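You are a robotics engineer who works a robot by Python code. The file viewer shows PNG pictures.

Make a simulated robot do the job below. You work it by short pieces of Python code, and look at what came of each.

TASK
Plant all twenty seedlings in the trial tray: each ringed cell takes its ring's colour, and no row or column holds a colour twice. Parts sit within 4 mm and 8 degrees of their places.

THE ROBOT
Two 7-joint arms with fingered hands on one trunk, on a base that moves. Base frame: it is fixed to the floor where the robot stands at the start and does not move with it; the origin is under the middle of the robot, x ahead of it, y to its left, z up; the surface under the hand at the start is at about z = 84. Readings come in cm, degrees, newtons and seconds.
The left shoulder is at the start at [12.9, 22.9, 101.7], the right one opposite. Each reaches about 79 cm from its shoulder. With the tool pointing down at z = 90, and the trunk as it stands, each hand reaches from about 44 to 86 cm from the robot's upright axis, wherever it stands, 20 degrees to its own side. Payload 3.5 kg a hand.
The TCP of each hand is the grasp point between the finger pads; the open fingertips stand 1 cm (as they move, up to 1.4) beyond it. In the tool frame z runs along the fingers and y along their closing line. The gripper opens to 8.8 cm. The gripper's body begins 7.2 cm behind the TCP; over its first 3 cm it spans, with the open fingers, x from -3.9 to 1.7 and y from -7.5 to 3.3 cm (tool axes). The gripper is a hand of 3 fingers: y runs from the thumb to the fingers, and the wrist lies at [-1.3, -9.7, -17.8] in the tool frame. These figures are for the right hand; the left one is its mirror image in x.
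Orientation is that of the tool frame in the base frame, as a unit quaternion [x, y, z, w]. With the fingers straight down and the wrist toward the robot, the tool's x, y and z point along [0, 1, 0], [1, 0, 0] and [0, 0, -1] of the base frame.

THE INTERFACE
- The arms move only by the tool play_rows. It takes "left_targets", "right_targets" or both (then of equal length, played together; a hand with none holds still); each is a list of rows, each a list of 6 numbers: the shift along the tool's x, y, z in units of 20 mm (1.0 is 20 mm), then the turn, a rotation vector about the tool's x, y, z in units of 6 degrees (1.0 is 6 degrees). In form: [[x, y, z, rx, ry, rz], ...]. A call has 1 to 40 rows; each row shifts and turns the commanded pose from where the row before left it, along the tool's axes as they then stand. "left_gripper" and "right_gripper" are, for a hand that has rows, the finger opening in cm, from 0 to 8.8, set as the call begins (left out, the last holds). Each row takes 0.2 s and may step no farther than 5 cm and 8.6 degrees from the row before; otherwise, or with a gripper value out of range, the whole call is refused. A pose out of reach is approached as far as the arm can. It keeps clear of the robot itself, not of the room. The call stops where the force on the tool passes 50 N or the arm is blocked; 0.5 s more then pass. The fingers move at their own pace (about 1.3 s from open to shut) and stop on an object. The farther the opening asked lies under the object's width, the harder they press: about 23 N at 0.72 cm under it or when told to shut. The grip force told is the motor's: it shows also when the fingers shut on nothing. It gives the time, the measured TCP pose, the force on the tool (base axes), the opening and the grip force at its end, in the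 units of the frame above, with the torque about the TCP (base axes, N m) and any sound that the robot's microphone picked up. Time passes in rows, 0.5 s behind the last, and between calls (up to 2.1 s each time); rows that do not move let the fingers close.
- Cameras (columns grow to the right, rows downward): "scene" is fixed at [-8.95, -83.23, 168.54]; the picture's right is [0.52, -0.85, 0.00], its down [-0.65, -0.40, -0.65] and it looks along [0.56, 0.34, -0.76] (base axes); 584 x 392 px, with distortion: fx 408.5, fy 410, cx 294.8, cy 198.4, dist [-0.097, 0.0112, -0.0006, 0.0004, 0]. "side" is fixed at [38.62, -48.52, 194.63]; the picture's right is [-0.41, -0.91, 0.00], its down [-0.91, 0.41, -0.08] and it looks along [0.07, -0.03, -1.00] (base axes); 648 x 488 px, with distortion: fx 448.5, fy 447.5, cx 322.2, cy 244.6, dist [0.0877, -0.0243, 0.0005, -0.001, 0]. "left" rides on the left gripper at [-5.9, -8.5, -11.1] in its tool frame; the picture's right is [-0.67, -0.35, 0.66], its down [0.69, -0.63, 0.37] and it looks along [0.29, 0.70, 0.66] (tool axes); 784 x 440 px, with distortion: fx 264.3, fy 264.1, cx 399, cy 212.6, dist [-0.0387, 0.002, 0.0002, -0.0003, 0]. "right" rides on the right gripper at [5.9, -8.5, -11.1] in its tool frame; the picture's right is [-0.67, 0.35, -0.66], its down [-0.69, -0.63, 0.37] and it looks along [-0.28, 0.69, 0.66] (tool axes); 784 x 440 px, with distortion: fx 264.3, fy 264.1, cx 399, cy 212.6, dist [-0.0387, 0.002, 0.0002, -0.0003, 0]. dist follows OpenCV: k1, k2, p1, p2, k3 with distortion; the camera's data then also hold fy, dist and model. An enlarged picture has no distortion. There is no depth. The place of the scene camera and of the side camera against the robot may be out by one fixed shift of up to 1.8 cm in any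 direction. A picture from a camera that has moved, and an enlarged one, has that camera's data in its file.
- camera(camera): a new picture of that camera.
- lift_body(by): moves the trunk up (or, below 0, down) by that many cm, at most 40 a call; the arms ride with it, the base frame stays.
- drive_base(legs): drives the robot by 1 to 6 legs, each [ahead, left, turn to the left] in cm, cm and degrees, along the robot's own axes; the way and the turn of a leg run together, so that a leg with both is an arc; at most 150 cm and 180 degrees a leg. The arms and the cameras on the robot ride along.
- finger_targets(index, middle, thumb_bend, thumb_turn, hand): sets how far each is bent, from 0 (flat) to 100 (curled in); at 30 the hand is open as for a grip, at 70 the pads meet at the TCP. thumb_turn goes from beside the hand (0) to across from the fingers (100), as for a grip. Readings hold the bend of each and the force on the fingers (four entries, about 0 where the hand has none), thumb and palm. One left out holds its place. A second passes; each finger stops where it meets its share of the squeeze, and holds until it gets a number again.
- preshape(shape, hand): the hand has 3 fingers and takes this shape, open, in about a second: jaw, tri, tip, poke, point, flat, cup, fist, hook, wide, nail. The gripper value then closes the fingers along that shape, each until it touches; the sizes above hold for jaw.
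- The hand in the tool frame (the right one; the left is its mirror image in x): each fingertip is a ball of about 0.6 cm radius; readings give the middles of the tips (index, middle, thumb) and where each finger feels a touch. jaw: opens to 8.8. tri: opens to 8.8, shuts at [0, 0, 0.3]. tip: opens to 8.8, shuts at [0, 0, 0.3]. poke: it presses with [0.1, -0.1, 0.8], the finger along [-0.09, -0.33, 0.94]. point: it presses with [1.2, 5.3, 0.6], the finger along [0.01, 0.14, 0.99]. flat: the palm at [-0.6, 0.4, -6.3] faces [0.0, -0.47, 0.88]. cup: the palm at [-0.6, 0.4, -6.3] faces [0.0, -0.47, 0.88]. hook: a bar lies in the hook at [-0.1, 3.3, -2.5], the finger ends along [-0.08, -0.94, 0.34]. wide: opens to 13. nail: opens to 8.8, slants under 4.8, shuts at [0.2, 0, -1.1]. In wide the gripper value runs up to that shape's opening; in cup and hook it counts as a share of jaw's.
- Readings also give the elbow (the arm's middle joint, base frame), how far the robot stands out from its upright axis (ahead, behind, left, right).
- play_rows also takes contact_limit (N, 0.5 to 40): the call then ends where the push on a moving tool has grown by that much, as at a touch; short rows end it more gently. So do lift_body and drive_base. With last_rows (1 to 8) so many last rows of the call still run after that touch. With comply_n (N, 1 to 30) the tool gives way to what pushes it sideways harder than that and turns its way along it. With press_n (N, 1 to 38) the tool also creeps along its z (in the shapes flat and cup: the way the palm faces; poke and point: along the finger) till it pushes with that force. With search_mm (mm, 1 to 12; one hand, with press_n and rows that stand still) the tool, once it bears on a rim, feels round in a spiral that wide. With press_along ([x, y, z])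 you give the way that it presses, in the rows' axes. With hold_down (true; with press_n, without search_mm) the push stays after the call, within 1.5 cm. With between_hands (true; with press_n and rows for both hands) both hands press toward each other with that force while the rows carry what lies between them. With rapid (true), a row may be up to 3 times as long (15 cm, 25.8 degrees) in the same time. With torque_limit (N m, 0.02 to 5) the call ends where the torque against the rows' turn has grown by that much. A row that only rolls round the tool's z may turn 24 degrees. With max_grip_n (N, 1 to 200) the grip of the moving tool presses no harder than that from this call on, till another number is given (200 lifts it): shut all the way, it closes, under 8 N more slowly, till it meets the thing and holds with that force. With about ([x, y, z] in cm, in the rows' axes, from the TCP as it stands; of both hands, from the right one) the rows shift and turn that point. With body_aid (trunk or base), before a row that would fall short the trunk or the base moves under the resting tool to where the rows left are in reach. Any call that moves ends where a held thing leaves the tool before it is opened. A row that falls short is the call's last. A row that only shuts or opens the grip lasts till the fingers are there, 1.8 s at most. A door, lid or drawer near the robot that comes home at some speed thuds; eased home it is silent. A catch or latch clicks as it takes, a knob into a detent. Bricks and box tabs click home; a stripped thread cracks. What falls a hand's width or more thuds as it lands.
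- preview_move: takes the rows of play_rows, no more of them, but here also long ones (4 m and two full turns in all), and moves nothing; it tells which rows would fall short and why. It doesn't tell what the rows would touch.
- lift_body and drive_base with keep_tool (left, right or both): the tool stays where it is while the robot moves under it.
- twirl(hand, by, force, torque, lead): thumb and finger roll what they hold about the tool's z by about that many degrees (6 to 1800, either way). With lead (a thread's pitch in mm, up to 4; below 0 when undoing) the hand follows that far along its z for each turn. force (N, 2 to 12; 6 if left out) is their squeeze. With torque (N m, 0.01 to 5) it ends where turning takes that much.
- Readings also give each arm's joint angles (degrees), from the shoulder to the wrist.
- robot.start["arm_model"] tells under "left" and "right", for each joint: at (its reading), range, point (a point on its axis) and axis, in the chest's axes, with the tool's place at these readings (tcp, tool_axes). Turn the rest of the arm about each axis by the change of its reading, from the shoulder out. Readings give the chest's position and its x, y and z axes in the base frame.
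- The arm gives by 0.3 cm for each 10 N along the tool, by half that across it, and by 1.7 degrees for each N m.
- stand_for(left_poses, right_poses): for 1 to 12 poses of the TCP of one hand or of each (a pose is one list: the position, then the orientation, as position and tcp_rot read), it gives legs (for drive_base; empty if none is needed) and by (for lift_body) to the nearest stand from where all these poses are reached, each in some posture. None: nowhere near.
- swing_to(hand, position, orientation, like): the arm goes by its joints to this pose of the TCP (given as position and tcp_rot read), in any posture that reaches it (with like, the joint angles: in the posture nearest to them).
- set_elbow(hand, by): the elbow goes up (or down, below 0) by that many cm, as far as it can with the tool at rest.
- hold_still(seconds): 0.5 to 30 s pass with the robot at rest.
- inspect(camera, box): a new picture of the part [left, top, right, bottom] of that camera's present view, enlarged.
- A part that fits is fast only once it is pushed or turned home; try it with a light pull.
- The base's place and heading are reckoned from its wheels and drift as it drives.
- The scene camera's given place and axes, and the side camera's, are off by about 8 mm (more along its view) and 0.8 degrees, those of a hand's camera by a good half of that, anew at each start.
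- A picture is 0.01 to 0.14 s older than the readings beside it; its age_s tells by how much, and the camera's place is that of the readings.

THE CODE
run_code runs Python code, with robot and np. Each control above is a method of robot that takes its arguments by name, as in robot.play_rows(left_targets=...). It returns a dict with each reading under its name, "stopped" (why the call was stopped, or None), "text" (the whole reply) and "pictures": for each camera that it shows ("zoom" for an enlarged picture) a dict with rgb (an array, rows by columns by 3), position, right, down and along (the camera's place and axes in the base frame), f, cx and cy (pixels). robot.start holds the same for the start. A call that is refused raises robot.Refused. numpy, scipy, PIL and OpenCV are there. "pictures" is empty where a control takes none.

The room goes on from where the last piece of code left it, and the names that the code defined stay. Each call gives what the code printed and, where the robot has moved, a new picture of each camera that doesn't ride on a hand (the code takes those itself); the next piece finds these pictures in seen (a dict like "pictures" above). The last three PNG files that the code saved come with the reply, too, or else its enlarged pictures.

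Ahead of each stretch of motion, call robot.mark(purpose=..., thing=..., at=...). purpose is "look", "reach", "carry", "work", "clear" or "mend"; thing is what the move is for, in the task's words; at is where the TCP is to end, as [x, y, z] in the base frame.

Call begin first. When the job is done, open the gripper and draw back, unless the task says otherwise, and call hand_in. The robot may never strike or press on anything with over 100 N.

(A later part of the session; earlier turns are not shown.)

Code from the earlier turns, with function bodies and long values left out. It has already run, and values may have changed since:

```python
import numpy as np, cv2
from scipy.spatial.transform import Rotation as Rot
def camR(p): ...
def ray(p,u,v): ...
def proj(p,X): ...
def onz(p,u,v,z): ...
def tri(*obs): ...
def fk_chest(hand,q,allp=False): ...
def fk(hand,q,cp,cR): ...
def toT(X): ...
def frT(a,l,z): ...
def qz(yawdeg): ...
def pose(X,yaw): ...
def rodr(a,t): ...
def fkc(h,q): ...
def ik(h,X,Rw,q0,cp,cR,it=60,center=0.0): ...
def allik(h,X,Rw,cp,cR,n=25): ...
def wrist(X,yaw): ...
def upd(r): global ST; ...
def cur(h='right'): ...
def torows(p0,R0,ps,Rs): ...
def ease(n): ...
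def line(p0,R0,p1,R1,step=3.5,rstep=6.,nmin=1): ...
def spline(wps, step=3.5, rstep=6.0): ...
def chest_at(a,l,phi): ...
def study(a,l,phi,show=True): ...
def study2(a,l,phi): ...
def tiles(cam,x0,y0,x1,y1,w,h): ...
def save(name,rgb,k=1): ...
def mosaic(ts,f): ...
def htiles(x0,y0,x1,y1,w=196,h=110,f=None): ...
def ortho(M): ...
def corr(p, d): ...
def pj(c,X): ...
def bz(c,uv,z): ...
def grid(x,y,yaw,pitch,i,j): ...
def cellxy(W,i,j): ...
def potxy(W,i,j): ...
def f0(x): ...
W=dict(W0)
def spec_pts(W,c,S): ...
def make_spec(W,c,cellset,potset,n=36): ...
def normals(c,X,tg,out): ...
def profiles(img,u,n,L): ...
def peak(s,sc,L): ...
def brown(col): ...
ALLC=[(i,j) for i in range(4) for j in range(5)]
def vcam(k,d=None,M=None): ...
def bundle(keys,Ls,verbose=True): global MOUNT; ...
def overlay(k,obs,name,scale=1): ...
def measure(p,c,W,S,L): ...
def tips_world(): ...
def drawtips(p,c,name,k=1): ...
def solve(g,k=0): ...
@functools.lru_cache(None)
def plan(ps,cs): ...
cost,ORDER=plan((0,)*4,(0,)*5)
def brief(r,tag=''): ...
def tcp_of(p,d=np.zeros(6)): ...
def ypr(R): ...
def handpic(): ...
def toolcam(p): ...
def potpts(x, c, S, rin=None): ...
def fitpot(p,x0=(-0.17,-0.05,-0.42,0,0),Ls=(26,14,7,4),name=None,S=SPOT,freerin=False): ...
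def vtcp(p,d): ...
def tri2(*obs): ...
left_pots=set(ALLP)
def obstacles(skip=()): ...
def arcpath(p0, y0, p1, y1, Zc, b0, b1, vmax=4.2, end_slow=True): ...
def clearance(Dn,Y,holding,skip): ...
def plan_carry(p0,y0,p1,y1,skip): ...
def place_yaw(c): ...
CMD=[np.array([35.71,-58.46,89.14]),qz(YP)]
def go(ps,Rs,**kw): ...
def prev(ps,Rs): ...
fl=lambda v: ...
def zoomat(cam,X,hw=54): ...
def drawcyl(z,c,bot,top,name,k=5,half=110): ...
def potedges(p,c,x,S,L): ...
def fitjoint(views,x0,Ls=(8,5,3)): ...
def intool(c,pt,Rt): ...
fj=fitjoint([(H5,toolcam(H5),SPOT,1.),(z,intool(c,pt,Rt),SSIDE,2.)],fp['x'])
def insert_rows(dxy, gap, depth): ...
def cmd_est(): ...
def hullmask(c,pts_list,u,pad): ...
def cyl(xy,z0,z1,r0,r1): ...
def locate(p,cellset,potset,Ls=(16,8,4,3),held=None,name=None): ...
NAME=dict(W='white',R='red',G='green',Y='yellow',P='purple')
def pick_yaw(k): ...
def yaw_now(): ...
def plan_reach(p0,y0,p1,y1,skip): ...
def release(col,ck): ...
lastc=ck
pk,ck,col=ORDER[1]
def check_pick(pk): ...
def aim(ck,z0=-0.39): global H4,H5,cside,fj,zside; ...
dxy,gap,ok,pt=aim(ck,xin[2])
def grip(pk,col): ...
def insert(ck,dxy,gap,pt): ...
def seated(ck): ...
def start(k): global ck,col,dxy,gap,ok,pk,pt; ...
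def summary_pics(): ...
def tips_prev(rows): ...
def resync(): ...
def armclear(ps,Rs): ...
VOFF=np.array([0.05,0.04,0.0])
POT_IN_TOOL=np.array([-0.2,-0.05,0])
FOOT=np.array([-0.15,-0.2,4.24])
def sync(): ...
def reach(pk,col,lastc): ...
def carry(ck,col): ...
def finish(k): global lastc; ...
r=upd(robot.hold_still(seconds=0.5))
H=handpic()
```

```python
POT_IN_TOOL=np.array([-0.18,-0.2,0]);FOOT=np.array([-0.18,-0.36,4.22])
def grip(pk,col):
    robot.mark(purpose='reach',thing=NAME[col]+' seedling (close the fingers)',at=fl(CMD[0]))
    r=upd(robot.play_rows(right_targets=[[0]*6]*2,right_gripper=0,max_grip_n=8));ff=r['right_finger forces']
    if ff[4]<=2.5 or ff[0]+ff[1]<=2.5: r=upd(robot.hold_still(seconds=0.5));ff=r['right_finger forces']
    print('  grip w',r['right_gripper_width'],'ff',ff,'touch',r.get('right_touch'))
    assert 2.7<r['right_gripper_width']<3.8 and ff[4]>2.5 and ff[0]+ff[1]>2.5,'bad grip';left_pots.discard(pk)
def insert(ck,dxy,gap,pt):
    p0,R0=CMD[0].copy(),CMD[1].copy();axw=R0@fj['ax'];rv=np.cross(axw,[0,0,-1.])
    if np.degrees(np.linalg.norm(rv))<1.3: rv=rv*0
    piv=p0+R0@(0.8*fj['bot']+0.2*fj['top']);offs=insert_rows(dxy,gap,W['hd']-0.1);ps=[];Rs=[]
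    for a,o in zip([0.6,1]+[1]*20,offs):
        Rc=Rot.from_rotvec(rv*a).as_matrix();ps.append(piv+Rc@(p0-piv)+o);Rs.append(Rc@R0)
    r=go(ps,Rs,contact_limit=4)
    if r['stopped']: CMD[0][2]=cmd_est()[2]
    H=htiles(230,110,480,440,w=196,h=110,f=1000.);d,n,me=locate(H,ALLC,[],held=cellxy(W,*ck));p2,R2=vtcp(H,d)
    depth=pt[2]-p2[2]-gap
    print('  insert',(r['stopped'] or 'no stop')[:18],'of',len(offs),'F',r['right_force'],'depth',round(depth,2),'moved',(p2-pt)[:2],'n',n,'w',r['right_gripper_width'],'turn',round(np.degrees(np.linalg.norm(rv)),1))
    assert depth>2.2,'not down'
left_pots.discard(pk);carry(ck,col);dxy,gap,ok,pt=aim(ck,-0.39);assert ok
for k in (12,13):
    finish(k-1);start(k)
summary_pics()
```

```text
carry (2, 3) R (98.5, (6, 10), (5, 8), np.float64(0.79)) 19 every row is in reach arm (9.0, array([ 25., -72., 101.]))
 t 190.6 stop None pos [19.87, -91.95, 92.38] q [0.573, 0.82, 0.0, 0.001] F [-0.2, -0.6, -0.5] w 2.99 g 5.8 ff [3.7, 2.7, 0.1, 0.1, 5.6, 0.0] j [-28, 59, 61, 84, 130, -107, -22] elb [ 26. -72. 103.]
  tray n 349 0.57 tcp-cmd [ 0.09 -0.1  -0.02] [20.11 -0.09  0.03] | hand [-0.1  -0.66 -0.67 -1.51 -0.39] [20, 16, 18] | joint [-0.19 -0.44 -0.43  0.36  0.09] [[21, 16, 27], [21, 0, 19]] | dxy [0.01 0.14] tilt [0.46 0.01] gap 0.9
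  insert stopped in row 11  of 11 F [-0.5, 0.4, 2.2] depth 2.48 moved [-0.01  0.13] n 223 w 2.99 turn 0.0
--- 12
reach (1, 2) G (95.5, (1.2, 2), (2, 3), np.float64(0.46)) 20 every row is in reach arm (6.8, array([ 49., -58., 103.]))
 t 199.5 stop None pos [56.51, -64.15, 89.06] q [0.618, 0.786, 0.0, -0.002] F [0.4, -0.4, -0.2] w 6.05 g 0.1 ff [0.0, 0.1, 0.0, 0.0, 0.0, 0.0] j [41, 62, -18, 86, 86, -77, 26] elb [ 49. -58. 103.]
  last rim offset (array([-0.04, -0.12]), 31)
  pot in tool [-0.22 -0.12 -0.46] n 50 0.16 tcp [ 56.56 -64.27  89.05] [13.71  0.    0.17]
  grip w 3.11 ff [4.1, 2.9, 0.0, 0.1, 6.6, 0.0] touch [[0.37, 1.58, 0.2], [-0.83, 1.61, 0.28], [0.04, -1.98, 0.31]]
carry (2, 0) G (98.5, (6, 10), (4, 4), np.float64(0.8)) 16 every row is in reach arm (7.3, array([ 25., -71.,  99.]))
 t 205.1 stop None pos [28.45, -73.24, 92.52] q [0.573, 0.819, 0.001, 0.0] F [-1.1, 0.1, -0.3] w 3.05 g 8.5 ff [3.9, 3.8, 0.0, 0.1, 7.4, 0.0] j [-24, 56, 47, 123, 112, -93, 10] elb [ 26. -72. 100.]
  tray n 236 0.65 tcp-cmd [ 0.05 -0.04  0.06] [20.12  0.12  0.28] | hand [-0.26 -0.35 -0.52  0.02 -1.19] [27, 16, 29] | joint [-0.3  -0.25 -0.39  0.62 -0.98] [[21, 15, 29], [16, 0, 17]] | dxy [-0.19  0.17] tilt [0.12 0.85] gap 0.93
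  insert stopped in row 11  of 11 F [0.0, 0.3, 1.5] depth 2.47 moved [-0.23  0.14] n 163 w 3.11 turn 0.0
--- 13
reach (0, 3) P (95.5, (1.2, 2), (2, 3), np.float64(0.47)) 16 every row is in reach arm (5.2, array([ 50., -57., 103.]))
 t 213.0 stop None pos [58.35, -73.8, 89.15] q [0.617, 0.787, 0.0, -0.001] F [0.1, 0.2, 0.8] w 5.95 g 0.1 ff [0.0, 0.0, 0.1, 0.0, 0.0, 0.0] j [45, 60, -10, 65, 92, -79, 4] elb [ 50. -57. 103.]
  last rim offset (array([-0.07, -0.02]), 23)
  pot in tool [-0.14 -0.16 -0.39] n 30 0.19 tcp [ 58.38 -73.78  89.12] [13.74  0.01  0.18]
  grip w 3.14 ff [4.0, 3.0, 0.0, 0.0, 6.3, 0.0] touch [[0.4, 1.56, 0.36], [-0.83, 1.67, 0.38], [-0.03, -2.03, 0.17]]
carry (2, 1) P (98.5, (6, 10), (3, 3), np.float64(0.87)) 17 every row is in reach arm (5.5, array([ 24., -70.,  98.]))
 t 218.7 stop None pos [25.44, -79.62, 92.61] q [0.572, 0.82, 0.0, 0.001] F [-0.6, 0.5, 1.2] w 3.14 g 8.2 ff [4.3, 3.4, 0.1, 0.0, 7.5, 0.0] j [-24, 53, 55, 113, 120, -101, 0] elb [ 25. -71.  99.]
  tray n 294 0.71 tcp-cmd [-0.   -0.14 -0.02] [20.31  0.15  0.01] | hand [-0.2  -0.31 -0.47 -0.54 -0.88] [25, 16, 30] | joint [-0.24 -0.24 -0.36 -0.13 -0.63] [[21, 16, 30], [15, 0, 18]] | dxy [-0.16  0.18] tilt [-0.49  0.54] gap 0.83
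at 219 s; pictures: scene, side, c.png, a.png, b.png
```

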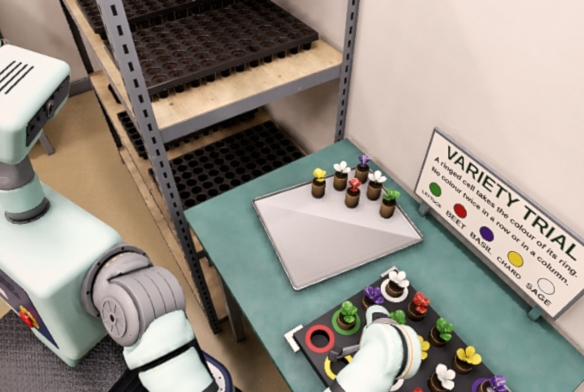

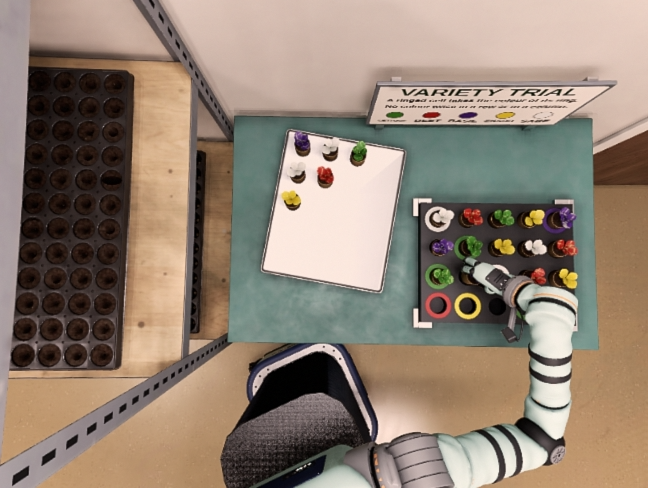

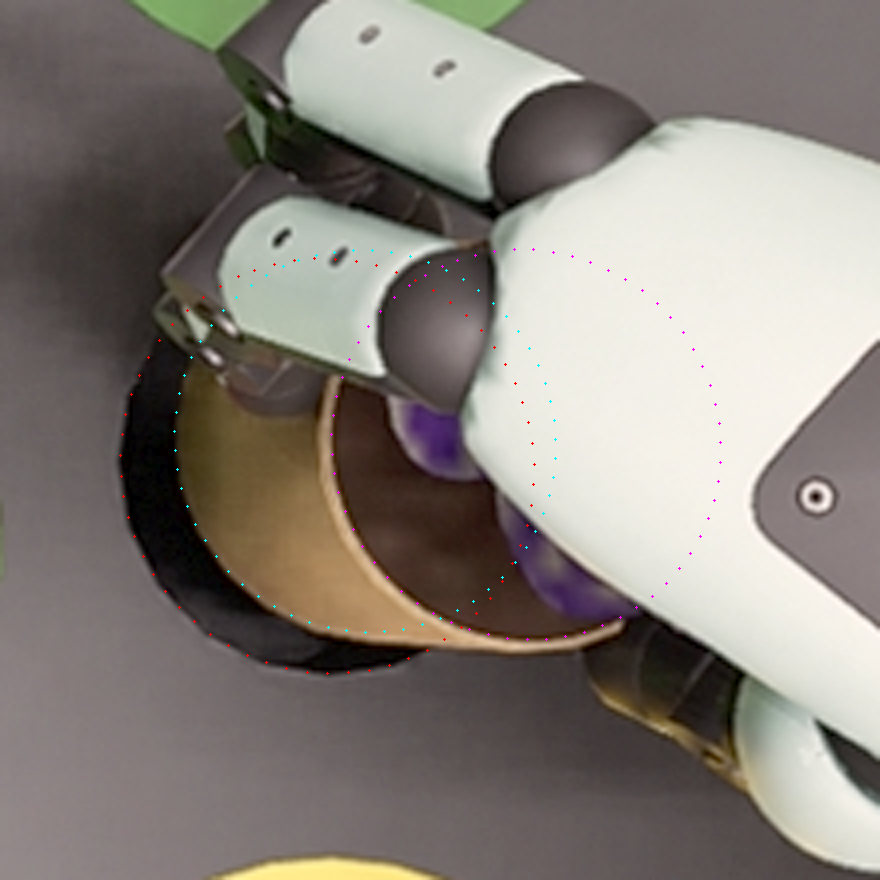

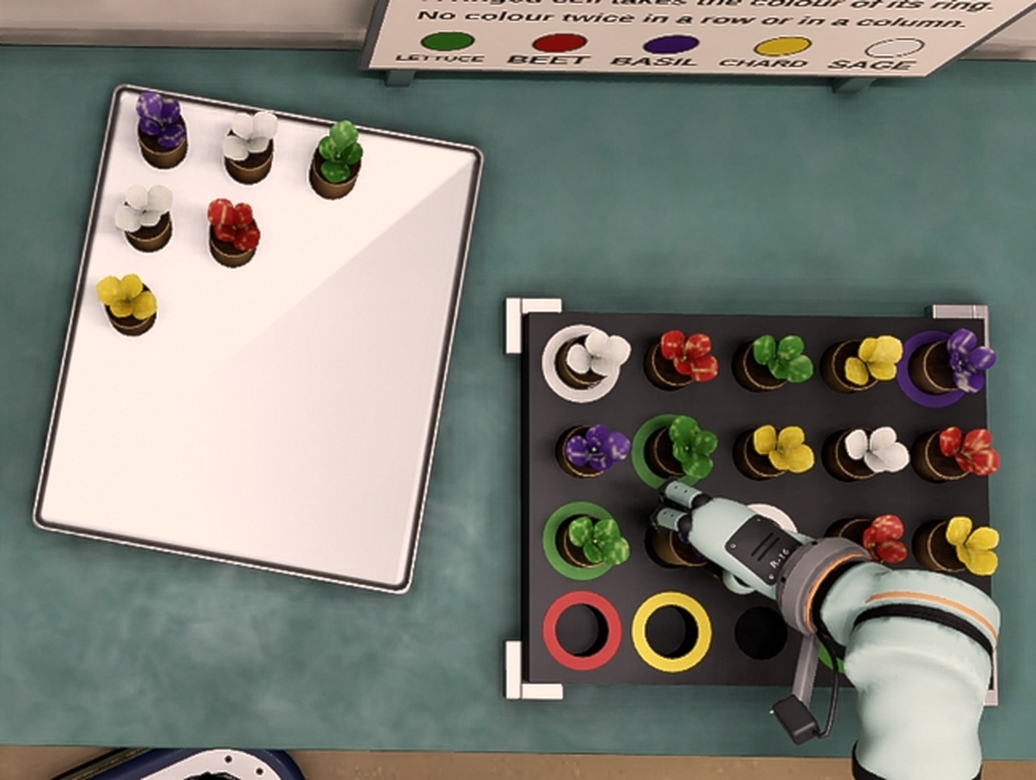

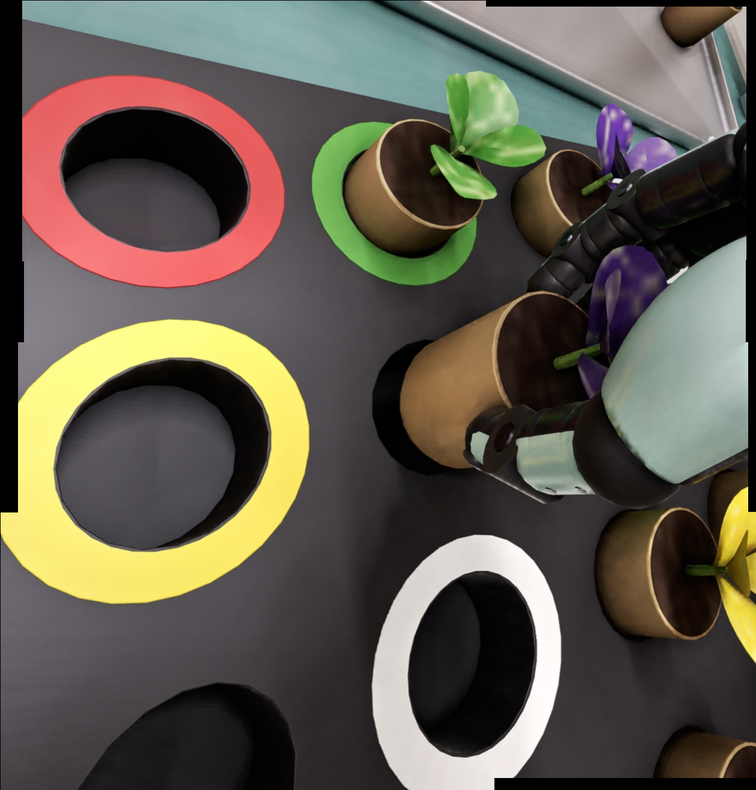

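```python
FOOT=np.array([-0.24,-0.3,4.24])
for k in (14,15,16):
    finish(k-1);start(k)
summary_pics()
```

```text
insert no stop of 11 F [0.0, -0.4, 2.6] depth 2.49 moved [-0.17  0.21] n 218 w 3.12 turn 0.0
--- 14
reach (2, 0) Y (95.5, (1.2, 2), (2, 3), np.float64(0.46)) 20 every row is in reach arm (3.5, array([ 52., -50., 100.]))
 t 226.9 stop None pos [58.67, -49.24, 89.01] q [0.619, 0.785, -0.001, 0.002] F [0.0, -0.2, -0.5] w 5.96 g 0.0 ff [0.0, 0.0, 0.1, 0.0, 0.1, 0.0] j [52, 47, -28, 92, 72, -87, 48] elb [ 51. -50. 100.]
  last rim offset (array([ 0.01, -0.04]), 24)
  pot in tool [-0.13 -0.15 -0.5 ] n 26 0.15 tcp [ 58.68 -49.32  89.  ] [13.67  0.08 -0.28]
  grip w 3.28 ff [3.6, 2.6, 0.0, 0.0, 6.1, 0.1] touch [[0.42, 1.7, 0.25], [-0.77, 1.68, 0.31], [0.1, -1.99, 0.15]]
carry (3, 1) Y (98.5, (6, 10), (4, 4), np.float64(1.0)) 21 every row is in reach arm (3.6, array([ 18., -68.,  95.]))
 t 233.3 stop None pos [19.27, -76.57, 92.52] q [0.573, 0.819, 0.001, -0.001] F [-0.4, 0.1, -0.4] w 2.99 g 8.5 ff [4.3, 3.0, 0.0, 0.0, 7.1, 0.0] j [-28, 40, 64, 125, 125, -113, 5] elb [ 19. -69.  96.]
  tray n 319 0.45 tcp-cmd [ 0.08  0.01 -0.05] [20.11 -0.    0.17] | hand [-0.12 -0.27 -0.51  0.08  0.07] [20, 16, 30] | joint [-0.14 -0.22 -0.45  0.43  0.32] [[19, 16, 30], [16, 0, 16]] | dxy [-0.09 -0.16] tilt [ 0.52 -0.33] gap 0.91
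  insert no stop of 11 F [-0.7, -0.8, 2.1] depth 2.49 moved [-0.1  -0.21] n 247 w 3.08 turn 0.0
--- 15
  elbow raised t 238.1 stop None pos [19.17, -76.78, 88.8] q [0.574, 0.819, 0.0, -0.001] F [-0.8, 0.0, 0.6] w 6.23 g 0.0 ff [0.0, 0.0, 0.0, 0.0, 0.1, 0.0] j [-43, 46, 54, 123, 117, -84, -12] elb [ 16. -71. 102.]
reach (1, 0) W (95.5, (1.2, 2), (2, 3), np.float64(0.45)) 21 every row is in reach arm (11.4, array([ 50., -52., 124.]))
 t 243.0 stop None pos [64.04, -53.16, 89.25] q [0.617, 0.787, -0.002, 0.0] F [-0.4, -0.5, 0.3] w 6.21 g 0.0 ff [0.1, 0.1, 0.0, 0.1, 0.0, 0.1] j [62, 49, -36, 72, 78, -75, 34] elb [ 54. -48. 104.]
  last rim offset (array([-0.01, -0.13]), 32)
  pot in tool [-0.19 -0.08 -0.34] n 31 0.27 tcp [ 64.19 -53.11  89.16] [13.86 -0.1  -0.09]
  grip w 3.04 ff [5.0, 2.5, 0.0, 0.1, 7.1, 0.0] touch [[0.39, 1.49, 0.45], [-0.84, 1.46, 0.27], [-0.12, -2.19, 0.21]]
carry (2, 2) W (98.5, (4, 3.5), (3, 3), np.float64(0.77)) 22 every row is in reach arm (7.2, array([ 23., -72., 101.]))
 t 250.3 stop None pos [22.57, -85.77, 92.52] q [0.574, 0.819, 0.0, 0.0] F [-0.6, 0.1, 0.2] w 3.03 g 8.0 ff [4.6, 3.6, 0.0, 0.0, 7.7, 0.0] j [-31, 56, 58, 101, 126, -98, -14] elb [ 24. -73. 102.]
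  tray n 166 0.46 tcp-cmd [ 0.   -0.09 -0.1 ] [20.03  0.09  0.07] | hand [-0.25 -0.4  -0.47 -0.2   0.62] [22, 15, 29] | joint [-0.25 -0.38 -0.44  0.21  0.61] [[20, 15, 29], [21, 0, 15]] | dxy [0.09 0.09] tilt [ 0.31 -0.57] gap 0.85
  insert no stop of 11 F [0.3, 0.0, 3.3] depth 2.42 moved [0.09 0.05] n 113 w 3.03 turn 0.0
--- 16
reach (1, 1) R (95.5, (1.2, 2), (2, 3), np.float64(0.47)) 20 every row is in reach arm (5.1, array([ 52., -53., 103.]))
 t 258.4 stop None pos [60.34, -58.67, 89.26] q [0.617, 0.787, -0.001, -0.002] F [-1.0, 0.3, 0.4] w 6.0 g 0.0 ff [0.0, 0.0, 0.0, 0.1, 0.1, 0.0] j [52, 56, -27, 81, 81, -77, 31] elb [ 51. -54. 102.]
  last rim offset (array([ 0.  , -0.19]), 27)
  pot in tool [-0.26 -0.12 -0.31] n 38 0.27 tcp [ 60.38 -58.63  89.2 ] [13.97 -0.17 -0.01]
  grip w 3.07 ff [3.0, 2.2, 0.0, 0.0, 5.1, 0.0] touch [[0.39, 1.6, 0.39], [-0.87, 1.71, 0.38], [-0.06, -2.05, 0.36]]
carry (3, 0) R (98.5, (6, 10), (4, 4), np.float64(0.82)) 19 every row is in reach arm (5.2, array([ 18., -69.,  97.]))
 t 264.5 stop None pos [22.06, -70.49, 92.64] q [0.574, 0.819, 0.002, 0.001] F [0.1, -0.3, -0.7] w 3.05 g 6.0 ff [2.9, 2.8, 0.0, 0.0, 5.3, 0.1] j [-32, 45, 56, 136, 116, -98, 11] elb [ 19. -71.  99.]
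  tray n 87 0.39 tcp-cmd [-0.05 -0.02  0.06] [20.1   0.21  0.03] | hand [-0.32 -0.3  -0.3  -0.94  2.46] [21, 16, 29] | joint [-0.34 -0.27 -0.25 -0.67  2.64] [[20, 16, 29], [15, 0, 14]] | dxy [-0.01 -0.08] tilt [ 0.06 -2.75] gap 0.82
at 265 s; pictures: scene, side, c.png, a.png, b.png
```

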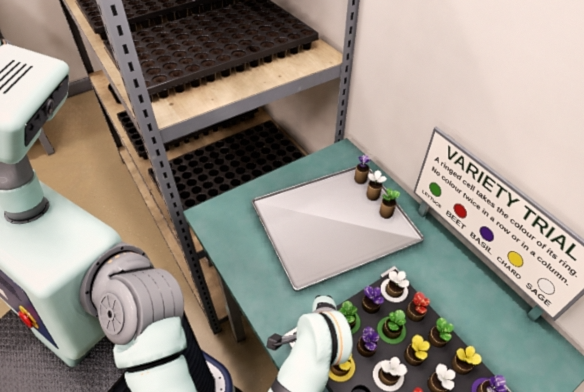

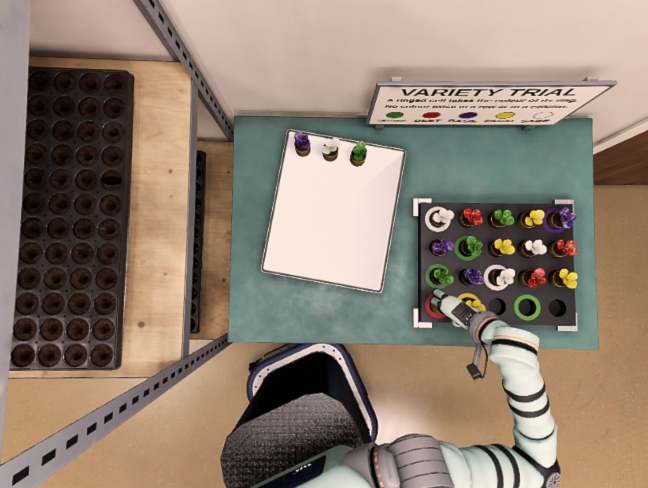

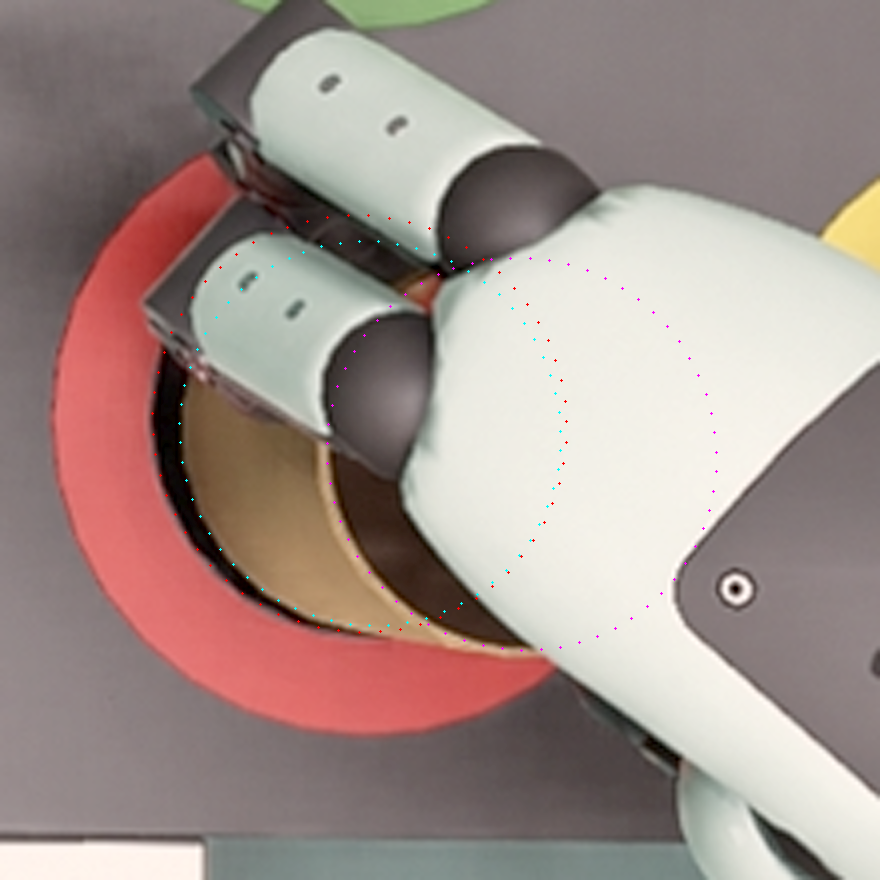

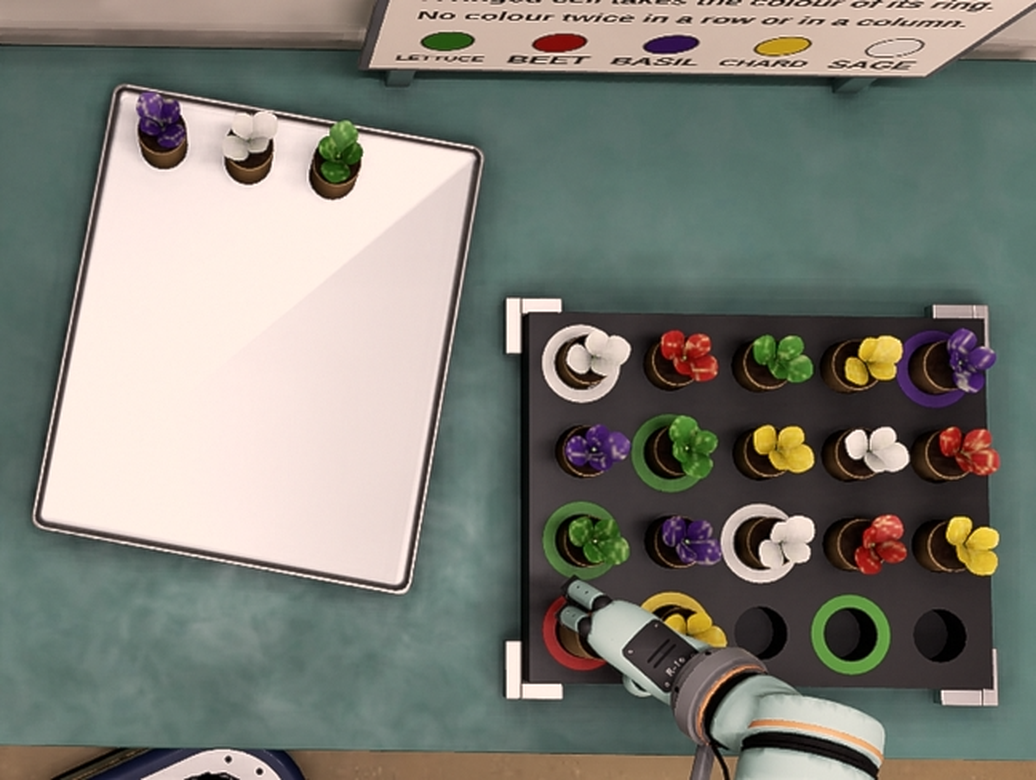

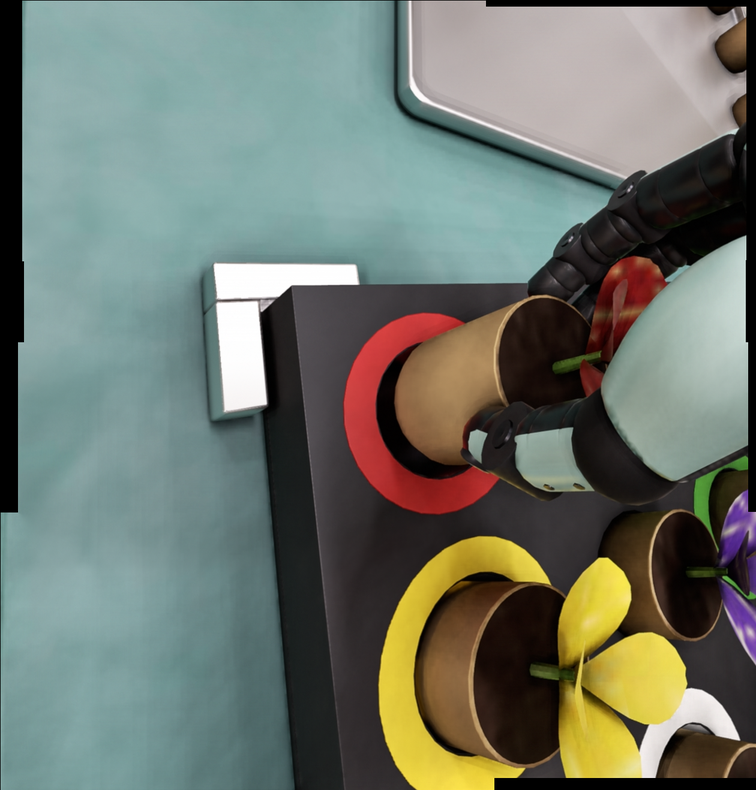

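```python
for k in (17,18):
    finish(k-1);start(k)
summary_pics()
```

```text
insert no stop of 11 F [0.0, 0.8, 3.6] depth 2.49 moved [-0.02  0.07] n 58 w 3.08 turn 2.7
--- 17
reach (0, 2) G (95.5, (1.2, 2), (2, 3), np.float64(0.48)) 19 every row is in reach arm (4.5, array([ 52., -52., 103.]))
 t 272.7 stop None pos [62.32, -68.1, 89.23] q [0.62, 0.785, 0.001, -0.002] F [0.4, 0.7, 0.3] w 5.88 g 0.1 ff [0.0, 0.0, 0.1, 0.1, 0.1, 0.0] j [52, 53, -14, 62, 85, -79, 10] elb [ 52. -53. 102.]
  last rim offset None
  pot in tool [-0.18 -0.2  -0.4 ] n 23 0.4 tcp [ 62.25 -68.13  89.11] [13.42 -0.12  0.2 ]
  grip w 3.2 ff [2.9, 2.6, 0.0, 0.0, 5.7, 0.0] touch [[0.36, 1.59, 0.35], [-0.88, 1.68, 0.36], [0.03, -2.06, 0.24]]
carry (3, 3) G (98.5, (6, 10), (4, 4), np.float64(0.92)) 22 every row is in reach arm (4.8, array([ 20., -70.,  98.]))
 t 279.7 stop None pos [13.6, -88.91, 92.49] q [0.573, 0.82, 0.001, -0.001] F [-0.8, 0.8, -0.3] w 3.14 g 6.4 ff [2.9, 2.7, 0.1, 0.0, 5.2, 0.1] j [-30, 47, 71, 96, 134, -120, -15] elb [ 20. -71. 100.]
  tray n 196 0.35 tcp-cmd [ 0.06 -0.03 -0.01] [20.12  0.09 -0.06] | hand [-0.26 -0.27 -0.49 -0.31  1.56] [21, 16, 29] | joint [-0.28 -0.22 -0.42  0.12  1.64] [[20, 16, 29], [23, 0, 17]] | dxy [-0.1  -0.05] tilt [ 0.59 -1.44] gap 0.92
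  insert no stop of 11 F [0.0, -1.0, 1.7] depth 2.47 moved [-0.08 -0.04] n 165 w 3.24 turn 1.6
--- 18
reach (0, 1) W (95.5, (1.2, 2), (2, 3), np.float64(0.45)) 23 every row is in reach arm (4.3, array([ 53., -46., 103.]))
 t 288.8 stop None pos [66.16, -62.59, 89.09] q [0.618, 0.786, -0.002, 0.001] F [0.7, -0.1, 0.1] w 5.82 g 0.0 ff [0.1, 0.1, 0.0, 0.1, 0.1, 0.1] j [60, 44, -15, 56, 76, -79, 12] elb [ 54. -47. 103.]
  last rim offset (array([ 0.07, -0.16]), 33)
  pot in tool [-0.18 -0.18 -0.45] n 29 0.19 tcp [ 66.06 -62.54  89.06] [13.57 -0.02 -0.28]
  grip w 3.23 ff [2.8, 2.1, 0.0, 0.0, 5.0, 0.0] touch [[0.31, 1.79, 0.25], [-0.91, 1.72, 0.28], [-0.02, -1.87, 0.25]]
carry (3, 4) W (98.5, (6, 10), (3, 3), np.float64(0.87)) 24 every row is in reach arm (5.9, array([ 24., -71.,  99.]))
 t 296.3 stop None pos [10.68, -95.13, 92.48] q [0.572, 0.82, -0.002, 0.0] F [0.6, 0.5, 0.0] w 3.3 g 7.6 ff [4.2, 2.9, 0.0, 0.0, 6.7, 0.0] j [-25, 52, 76, 77, 136, -132, -20] elb [ 24. -72. 100.]
  tray n 87 0.36 tcp-cmd [-0.01  0.04 -0.07] [20.24  0.01 -0.23] | hand [-0.21 -0.22 -0.48 -0.25  0.52] [25, 16, 29] | joint [-0.23 -0.15 -0.4   0.26  0.45] [[23, 16, 28], [20, 0, 16]] | dxy [-0.1  -0.11] tilt [ 0.39 -0.1 ] gap 0.84
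at 296 s; pictures: scene, side, c.png, a.png, b.png
```

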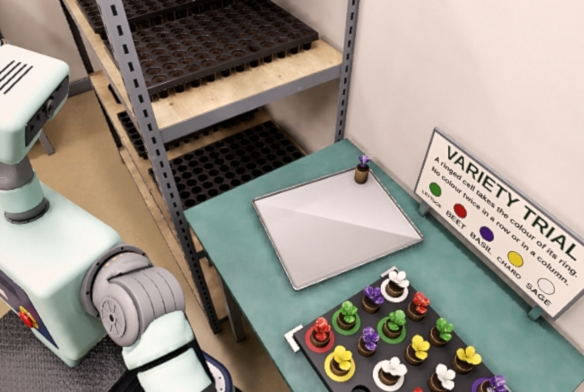

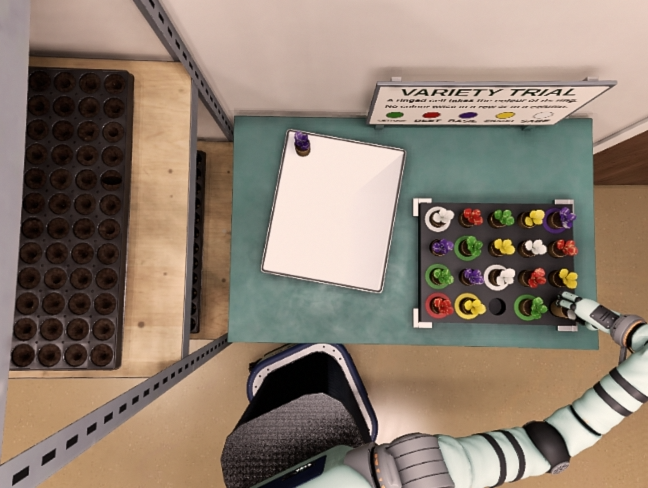

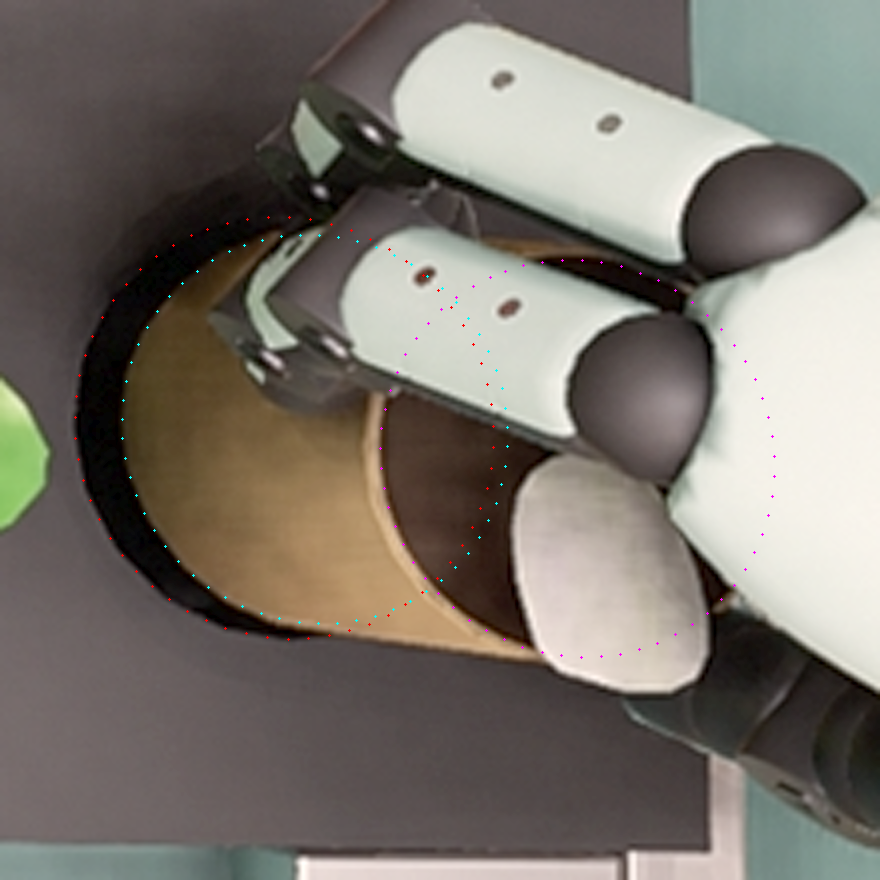

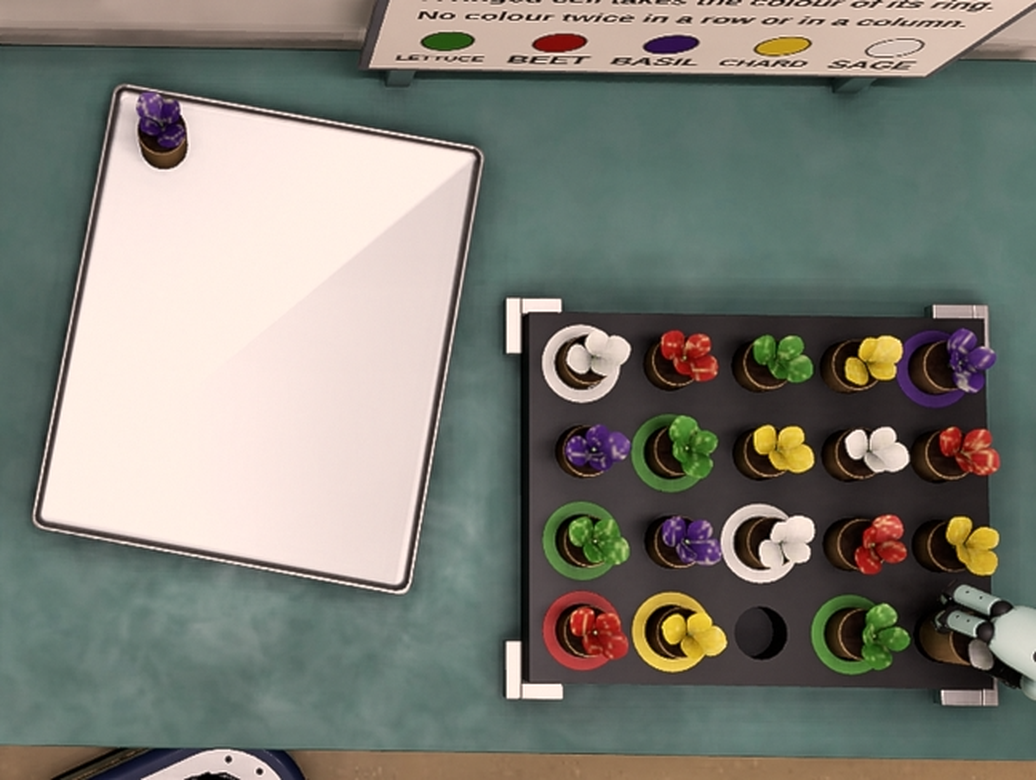

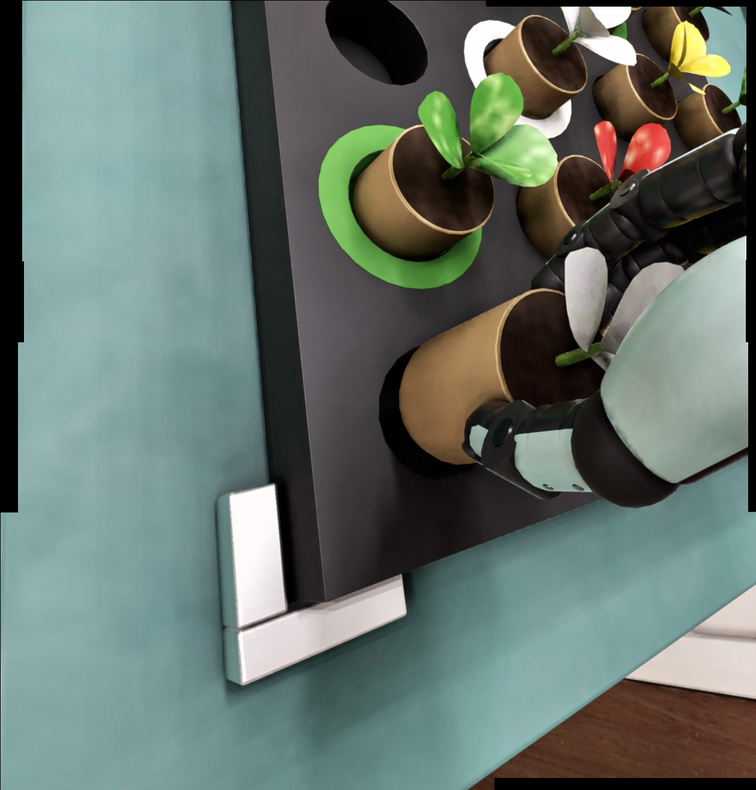

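```python
finish(18);start(19);summary_pics()
```

```text
insert stopped in row 11  of 11 F [-1.4, 0.9, 2.1] depth 2.47 moved [-0.01 -0.18] n 57 w 3.25 turn 0.0
--- 19
  elbow raised t 302.6 stop None pos [10.61, -95.07, 89.24] q [0.573, 0.82, 0.001, 0.001] F [0.3, -0.2, 0.2] w 5.73 g 0.0 ff [0.0, 0.0, 0.0, 0.1, 0.0, 0.0] j [-44, 58, 58, 74, 141, -97, -45] elb [ 20. -74. 107.]
reach (0, 0) P (95.5, (1.2, 2), (2, 3), np.float64(0.47)) 26 every row is in reach arm (11.6, array([ 50., -52., 124.]))
 t 309.2 stop None pos [69.96, -56.88, 89.31] q [0.66, 0.751, 0.0, -0.002] F [-0.5, -0.7, -0.2] w 5.73 g 0.1 ff [0.0, 0.1, 0.0, 0.1, 0.0, 0.1] j [70, 40, -30, 46, 73, -71, 22] elb [ 55. -42. 105.]
  last rim offset (array([ 0.04, -0.19]), 31)
  pot in tool [-0.3  -0.26 -0.35] n 13 0.35 tcp [ 69.98 -56.82  89.16] [ 7.51 -0.01  0.03]
  grip w 3.2 ff [3.9, 2.9, 0.0, 0.0, 6.8, 0.1] touch [[0.33, 1.67, 0.28], [-0.93, 1.77, 0.26], [0.02, -1.93, 0.18]]
carry (3, 2) P (98.5, (6, 10), (3, 3), np.float64(0.88)) 23 every row is in reach arm (8.2, array([ 18., -69.,  97.]))
 t 315.9 stop None pos [16.33, -82.78, 92.76] q [0.576, 0.818, -0.001, -0.003] F [0.3, 0.0, -0.5] w 3.07 g 8.4 ff [3.9, 3.6, 0.0, 0.1, 7.2, 0.0] j [-32, 44, 67, 112, 130, -112, -7] elb [ 19. -70.  99.]
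  tray n 90 0.23 tcp-cmd [-0.03  0.03  0.09] [19.79 -0.18  0.14] | hand [-0.34 -0.19 -0.32  0.03 -0.57] [22, 16, 26] | joint [-0.37 -0.13 -0.23  0.32 -0.38] [[24, 16, 27], [16, 0, 14]] | dxy [-0.15  0.05] tilt [0.35 0.33] gap 0.83
at 316 s; pictures: scene, side, c.png, a.png, b.png
```

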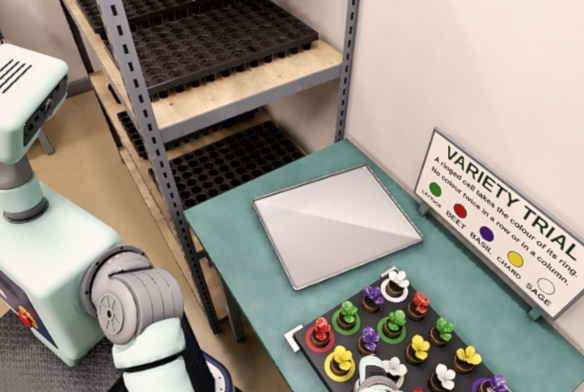

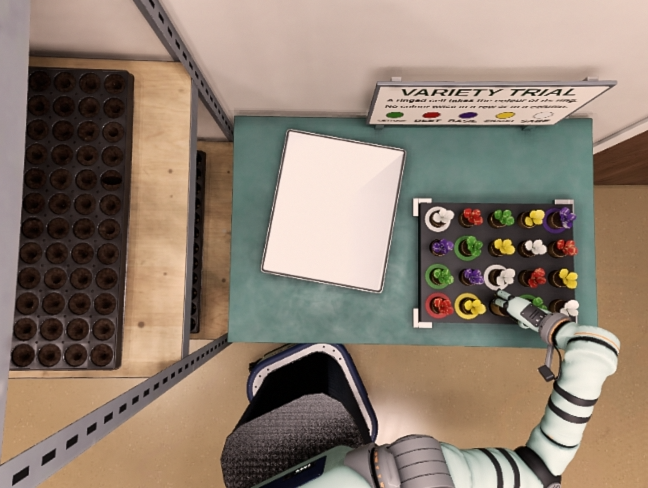

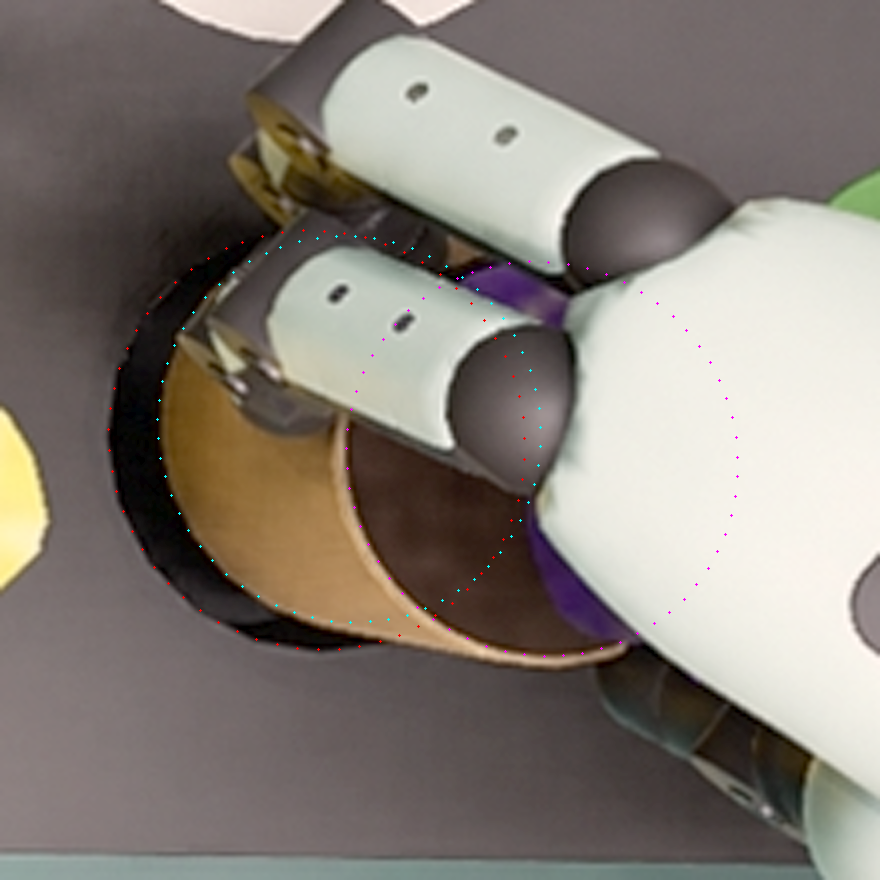

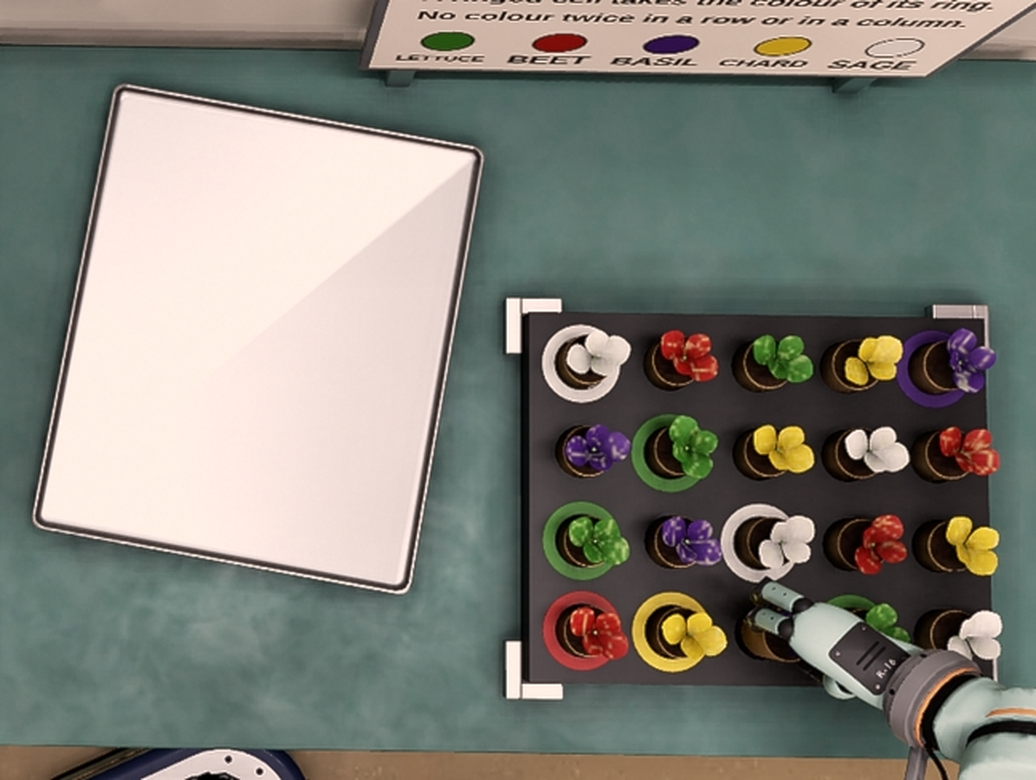

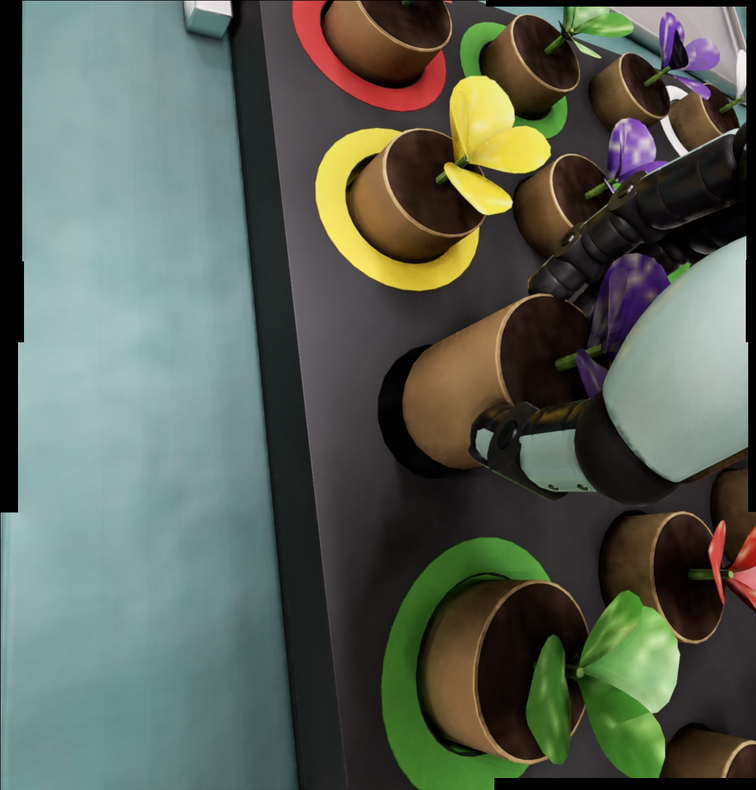

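```python
finish(19);sync()
p0=CMD[0].copy();y0=yaw_now();pe=frT(37,-76,106)
ps,Rs=spline([(p0,y0),(p0+[0,0,4],y0),(p0+[0,0,8],y0),(pe,y0-8)],step=2.6)
pv=prev(ps,Rs);print(pv,armclear(ps,Rs),toT(np.array(ps)).round(1).tolist())
assert pv.startswith('every')
robot.mark(purpose='clear',thing='hand away from the trial tray',at=fl(pe))
r=go(ps,Rs);brief(r)
FS=mosaic(tiles('side',410,195,590,330,108,81),2400.);FC=mosaic(tiles('scene',282,255,520,392,120,80),2000.);FH=htiles(150,60,480,440,f=900.)
save('a.png',FS['rgb'],1.4);save('b.png',FC['rgb']);save('c.png',FH['rgb'])
```

```text
insert stopped in row 11  of 11 F [-0.9, -0.2, 1.6] depth 2.47 moved [0.01 0.02] n 75 w 3.11 turn 0.0
every row is in reach
right fingertips at the last pose, as now bent (base frame): [[4.4, -83.4, 105.6], [4.8, -84.8, 105.7], [-2.6, -85.4, 105.7]] (10.7, array([  9., -71., 109.])) [[50.0, -67.8, 91.0], [50.0, -67.8, 93.3], [50.0, -67.8, 96.2], [49.8, -67.8, 98.5], [48.9, -68.5, 100.7], [47.0, -69.6, 102.6], [44.5, -71.2, 104.2], [41.8, -73.0, 105.2], [39.1, -74.7, 105.8], [37.0, -76.0, 106.0]]
 t 323.0 stop None pos [1.02, -84.45, 106.14] q [0.63, 0.776, -0.001, 0.001] F [1.1, 0.2, 0.1] w 6.14 g 0.2 ff [0.0, 0.1, 0.0, 0.0, 0.0, 0.0] j [-59, 41, 96, 104, 160, -125, -4] elb [  8. -71. 109.]
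at 323 s; pictures: scene, side, a.png, b.png, c.png
```

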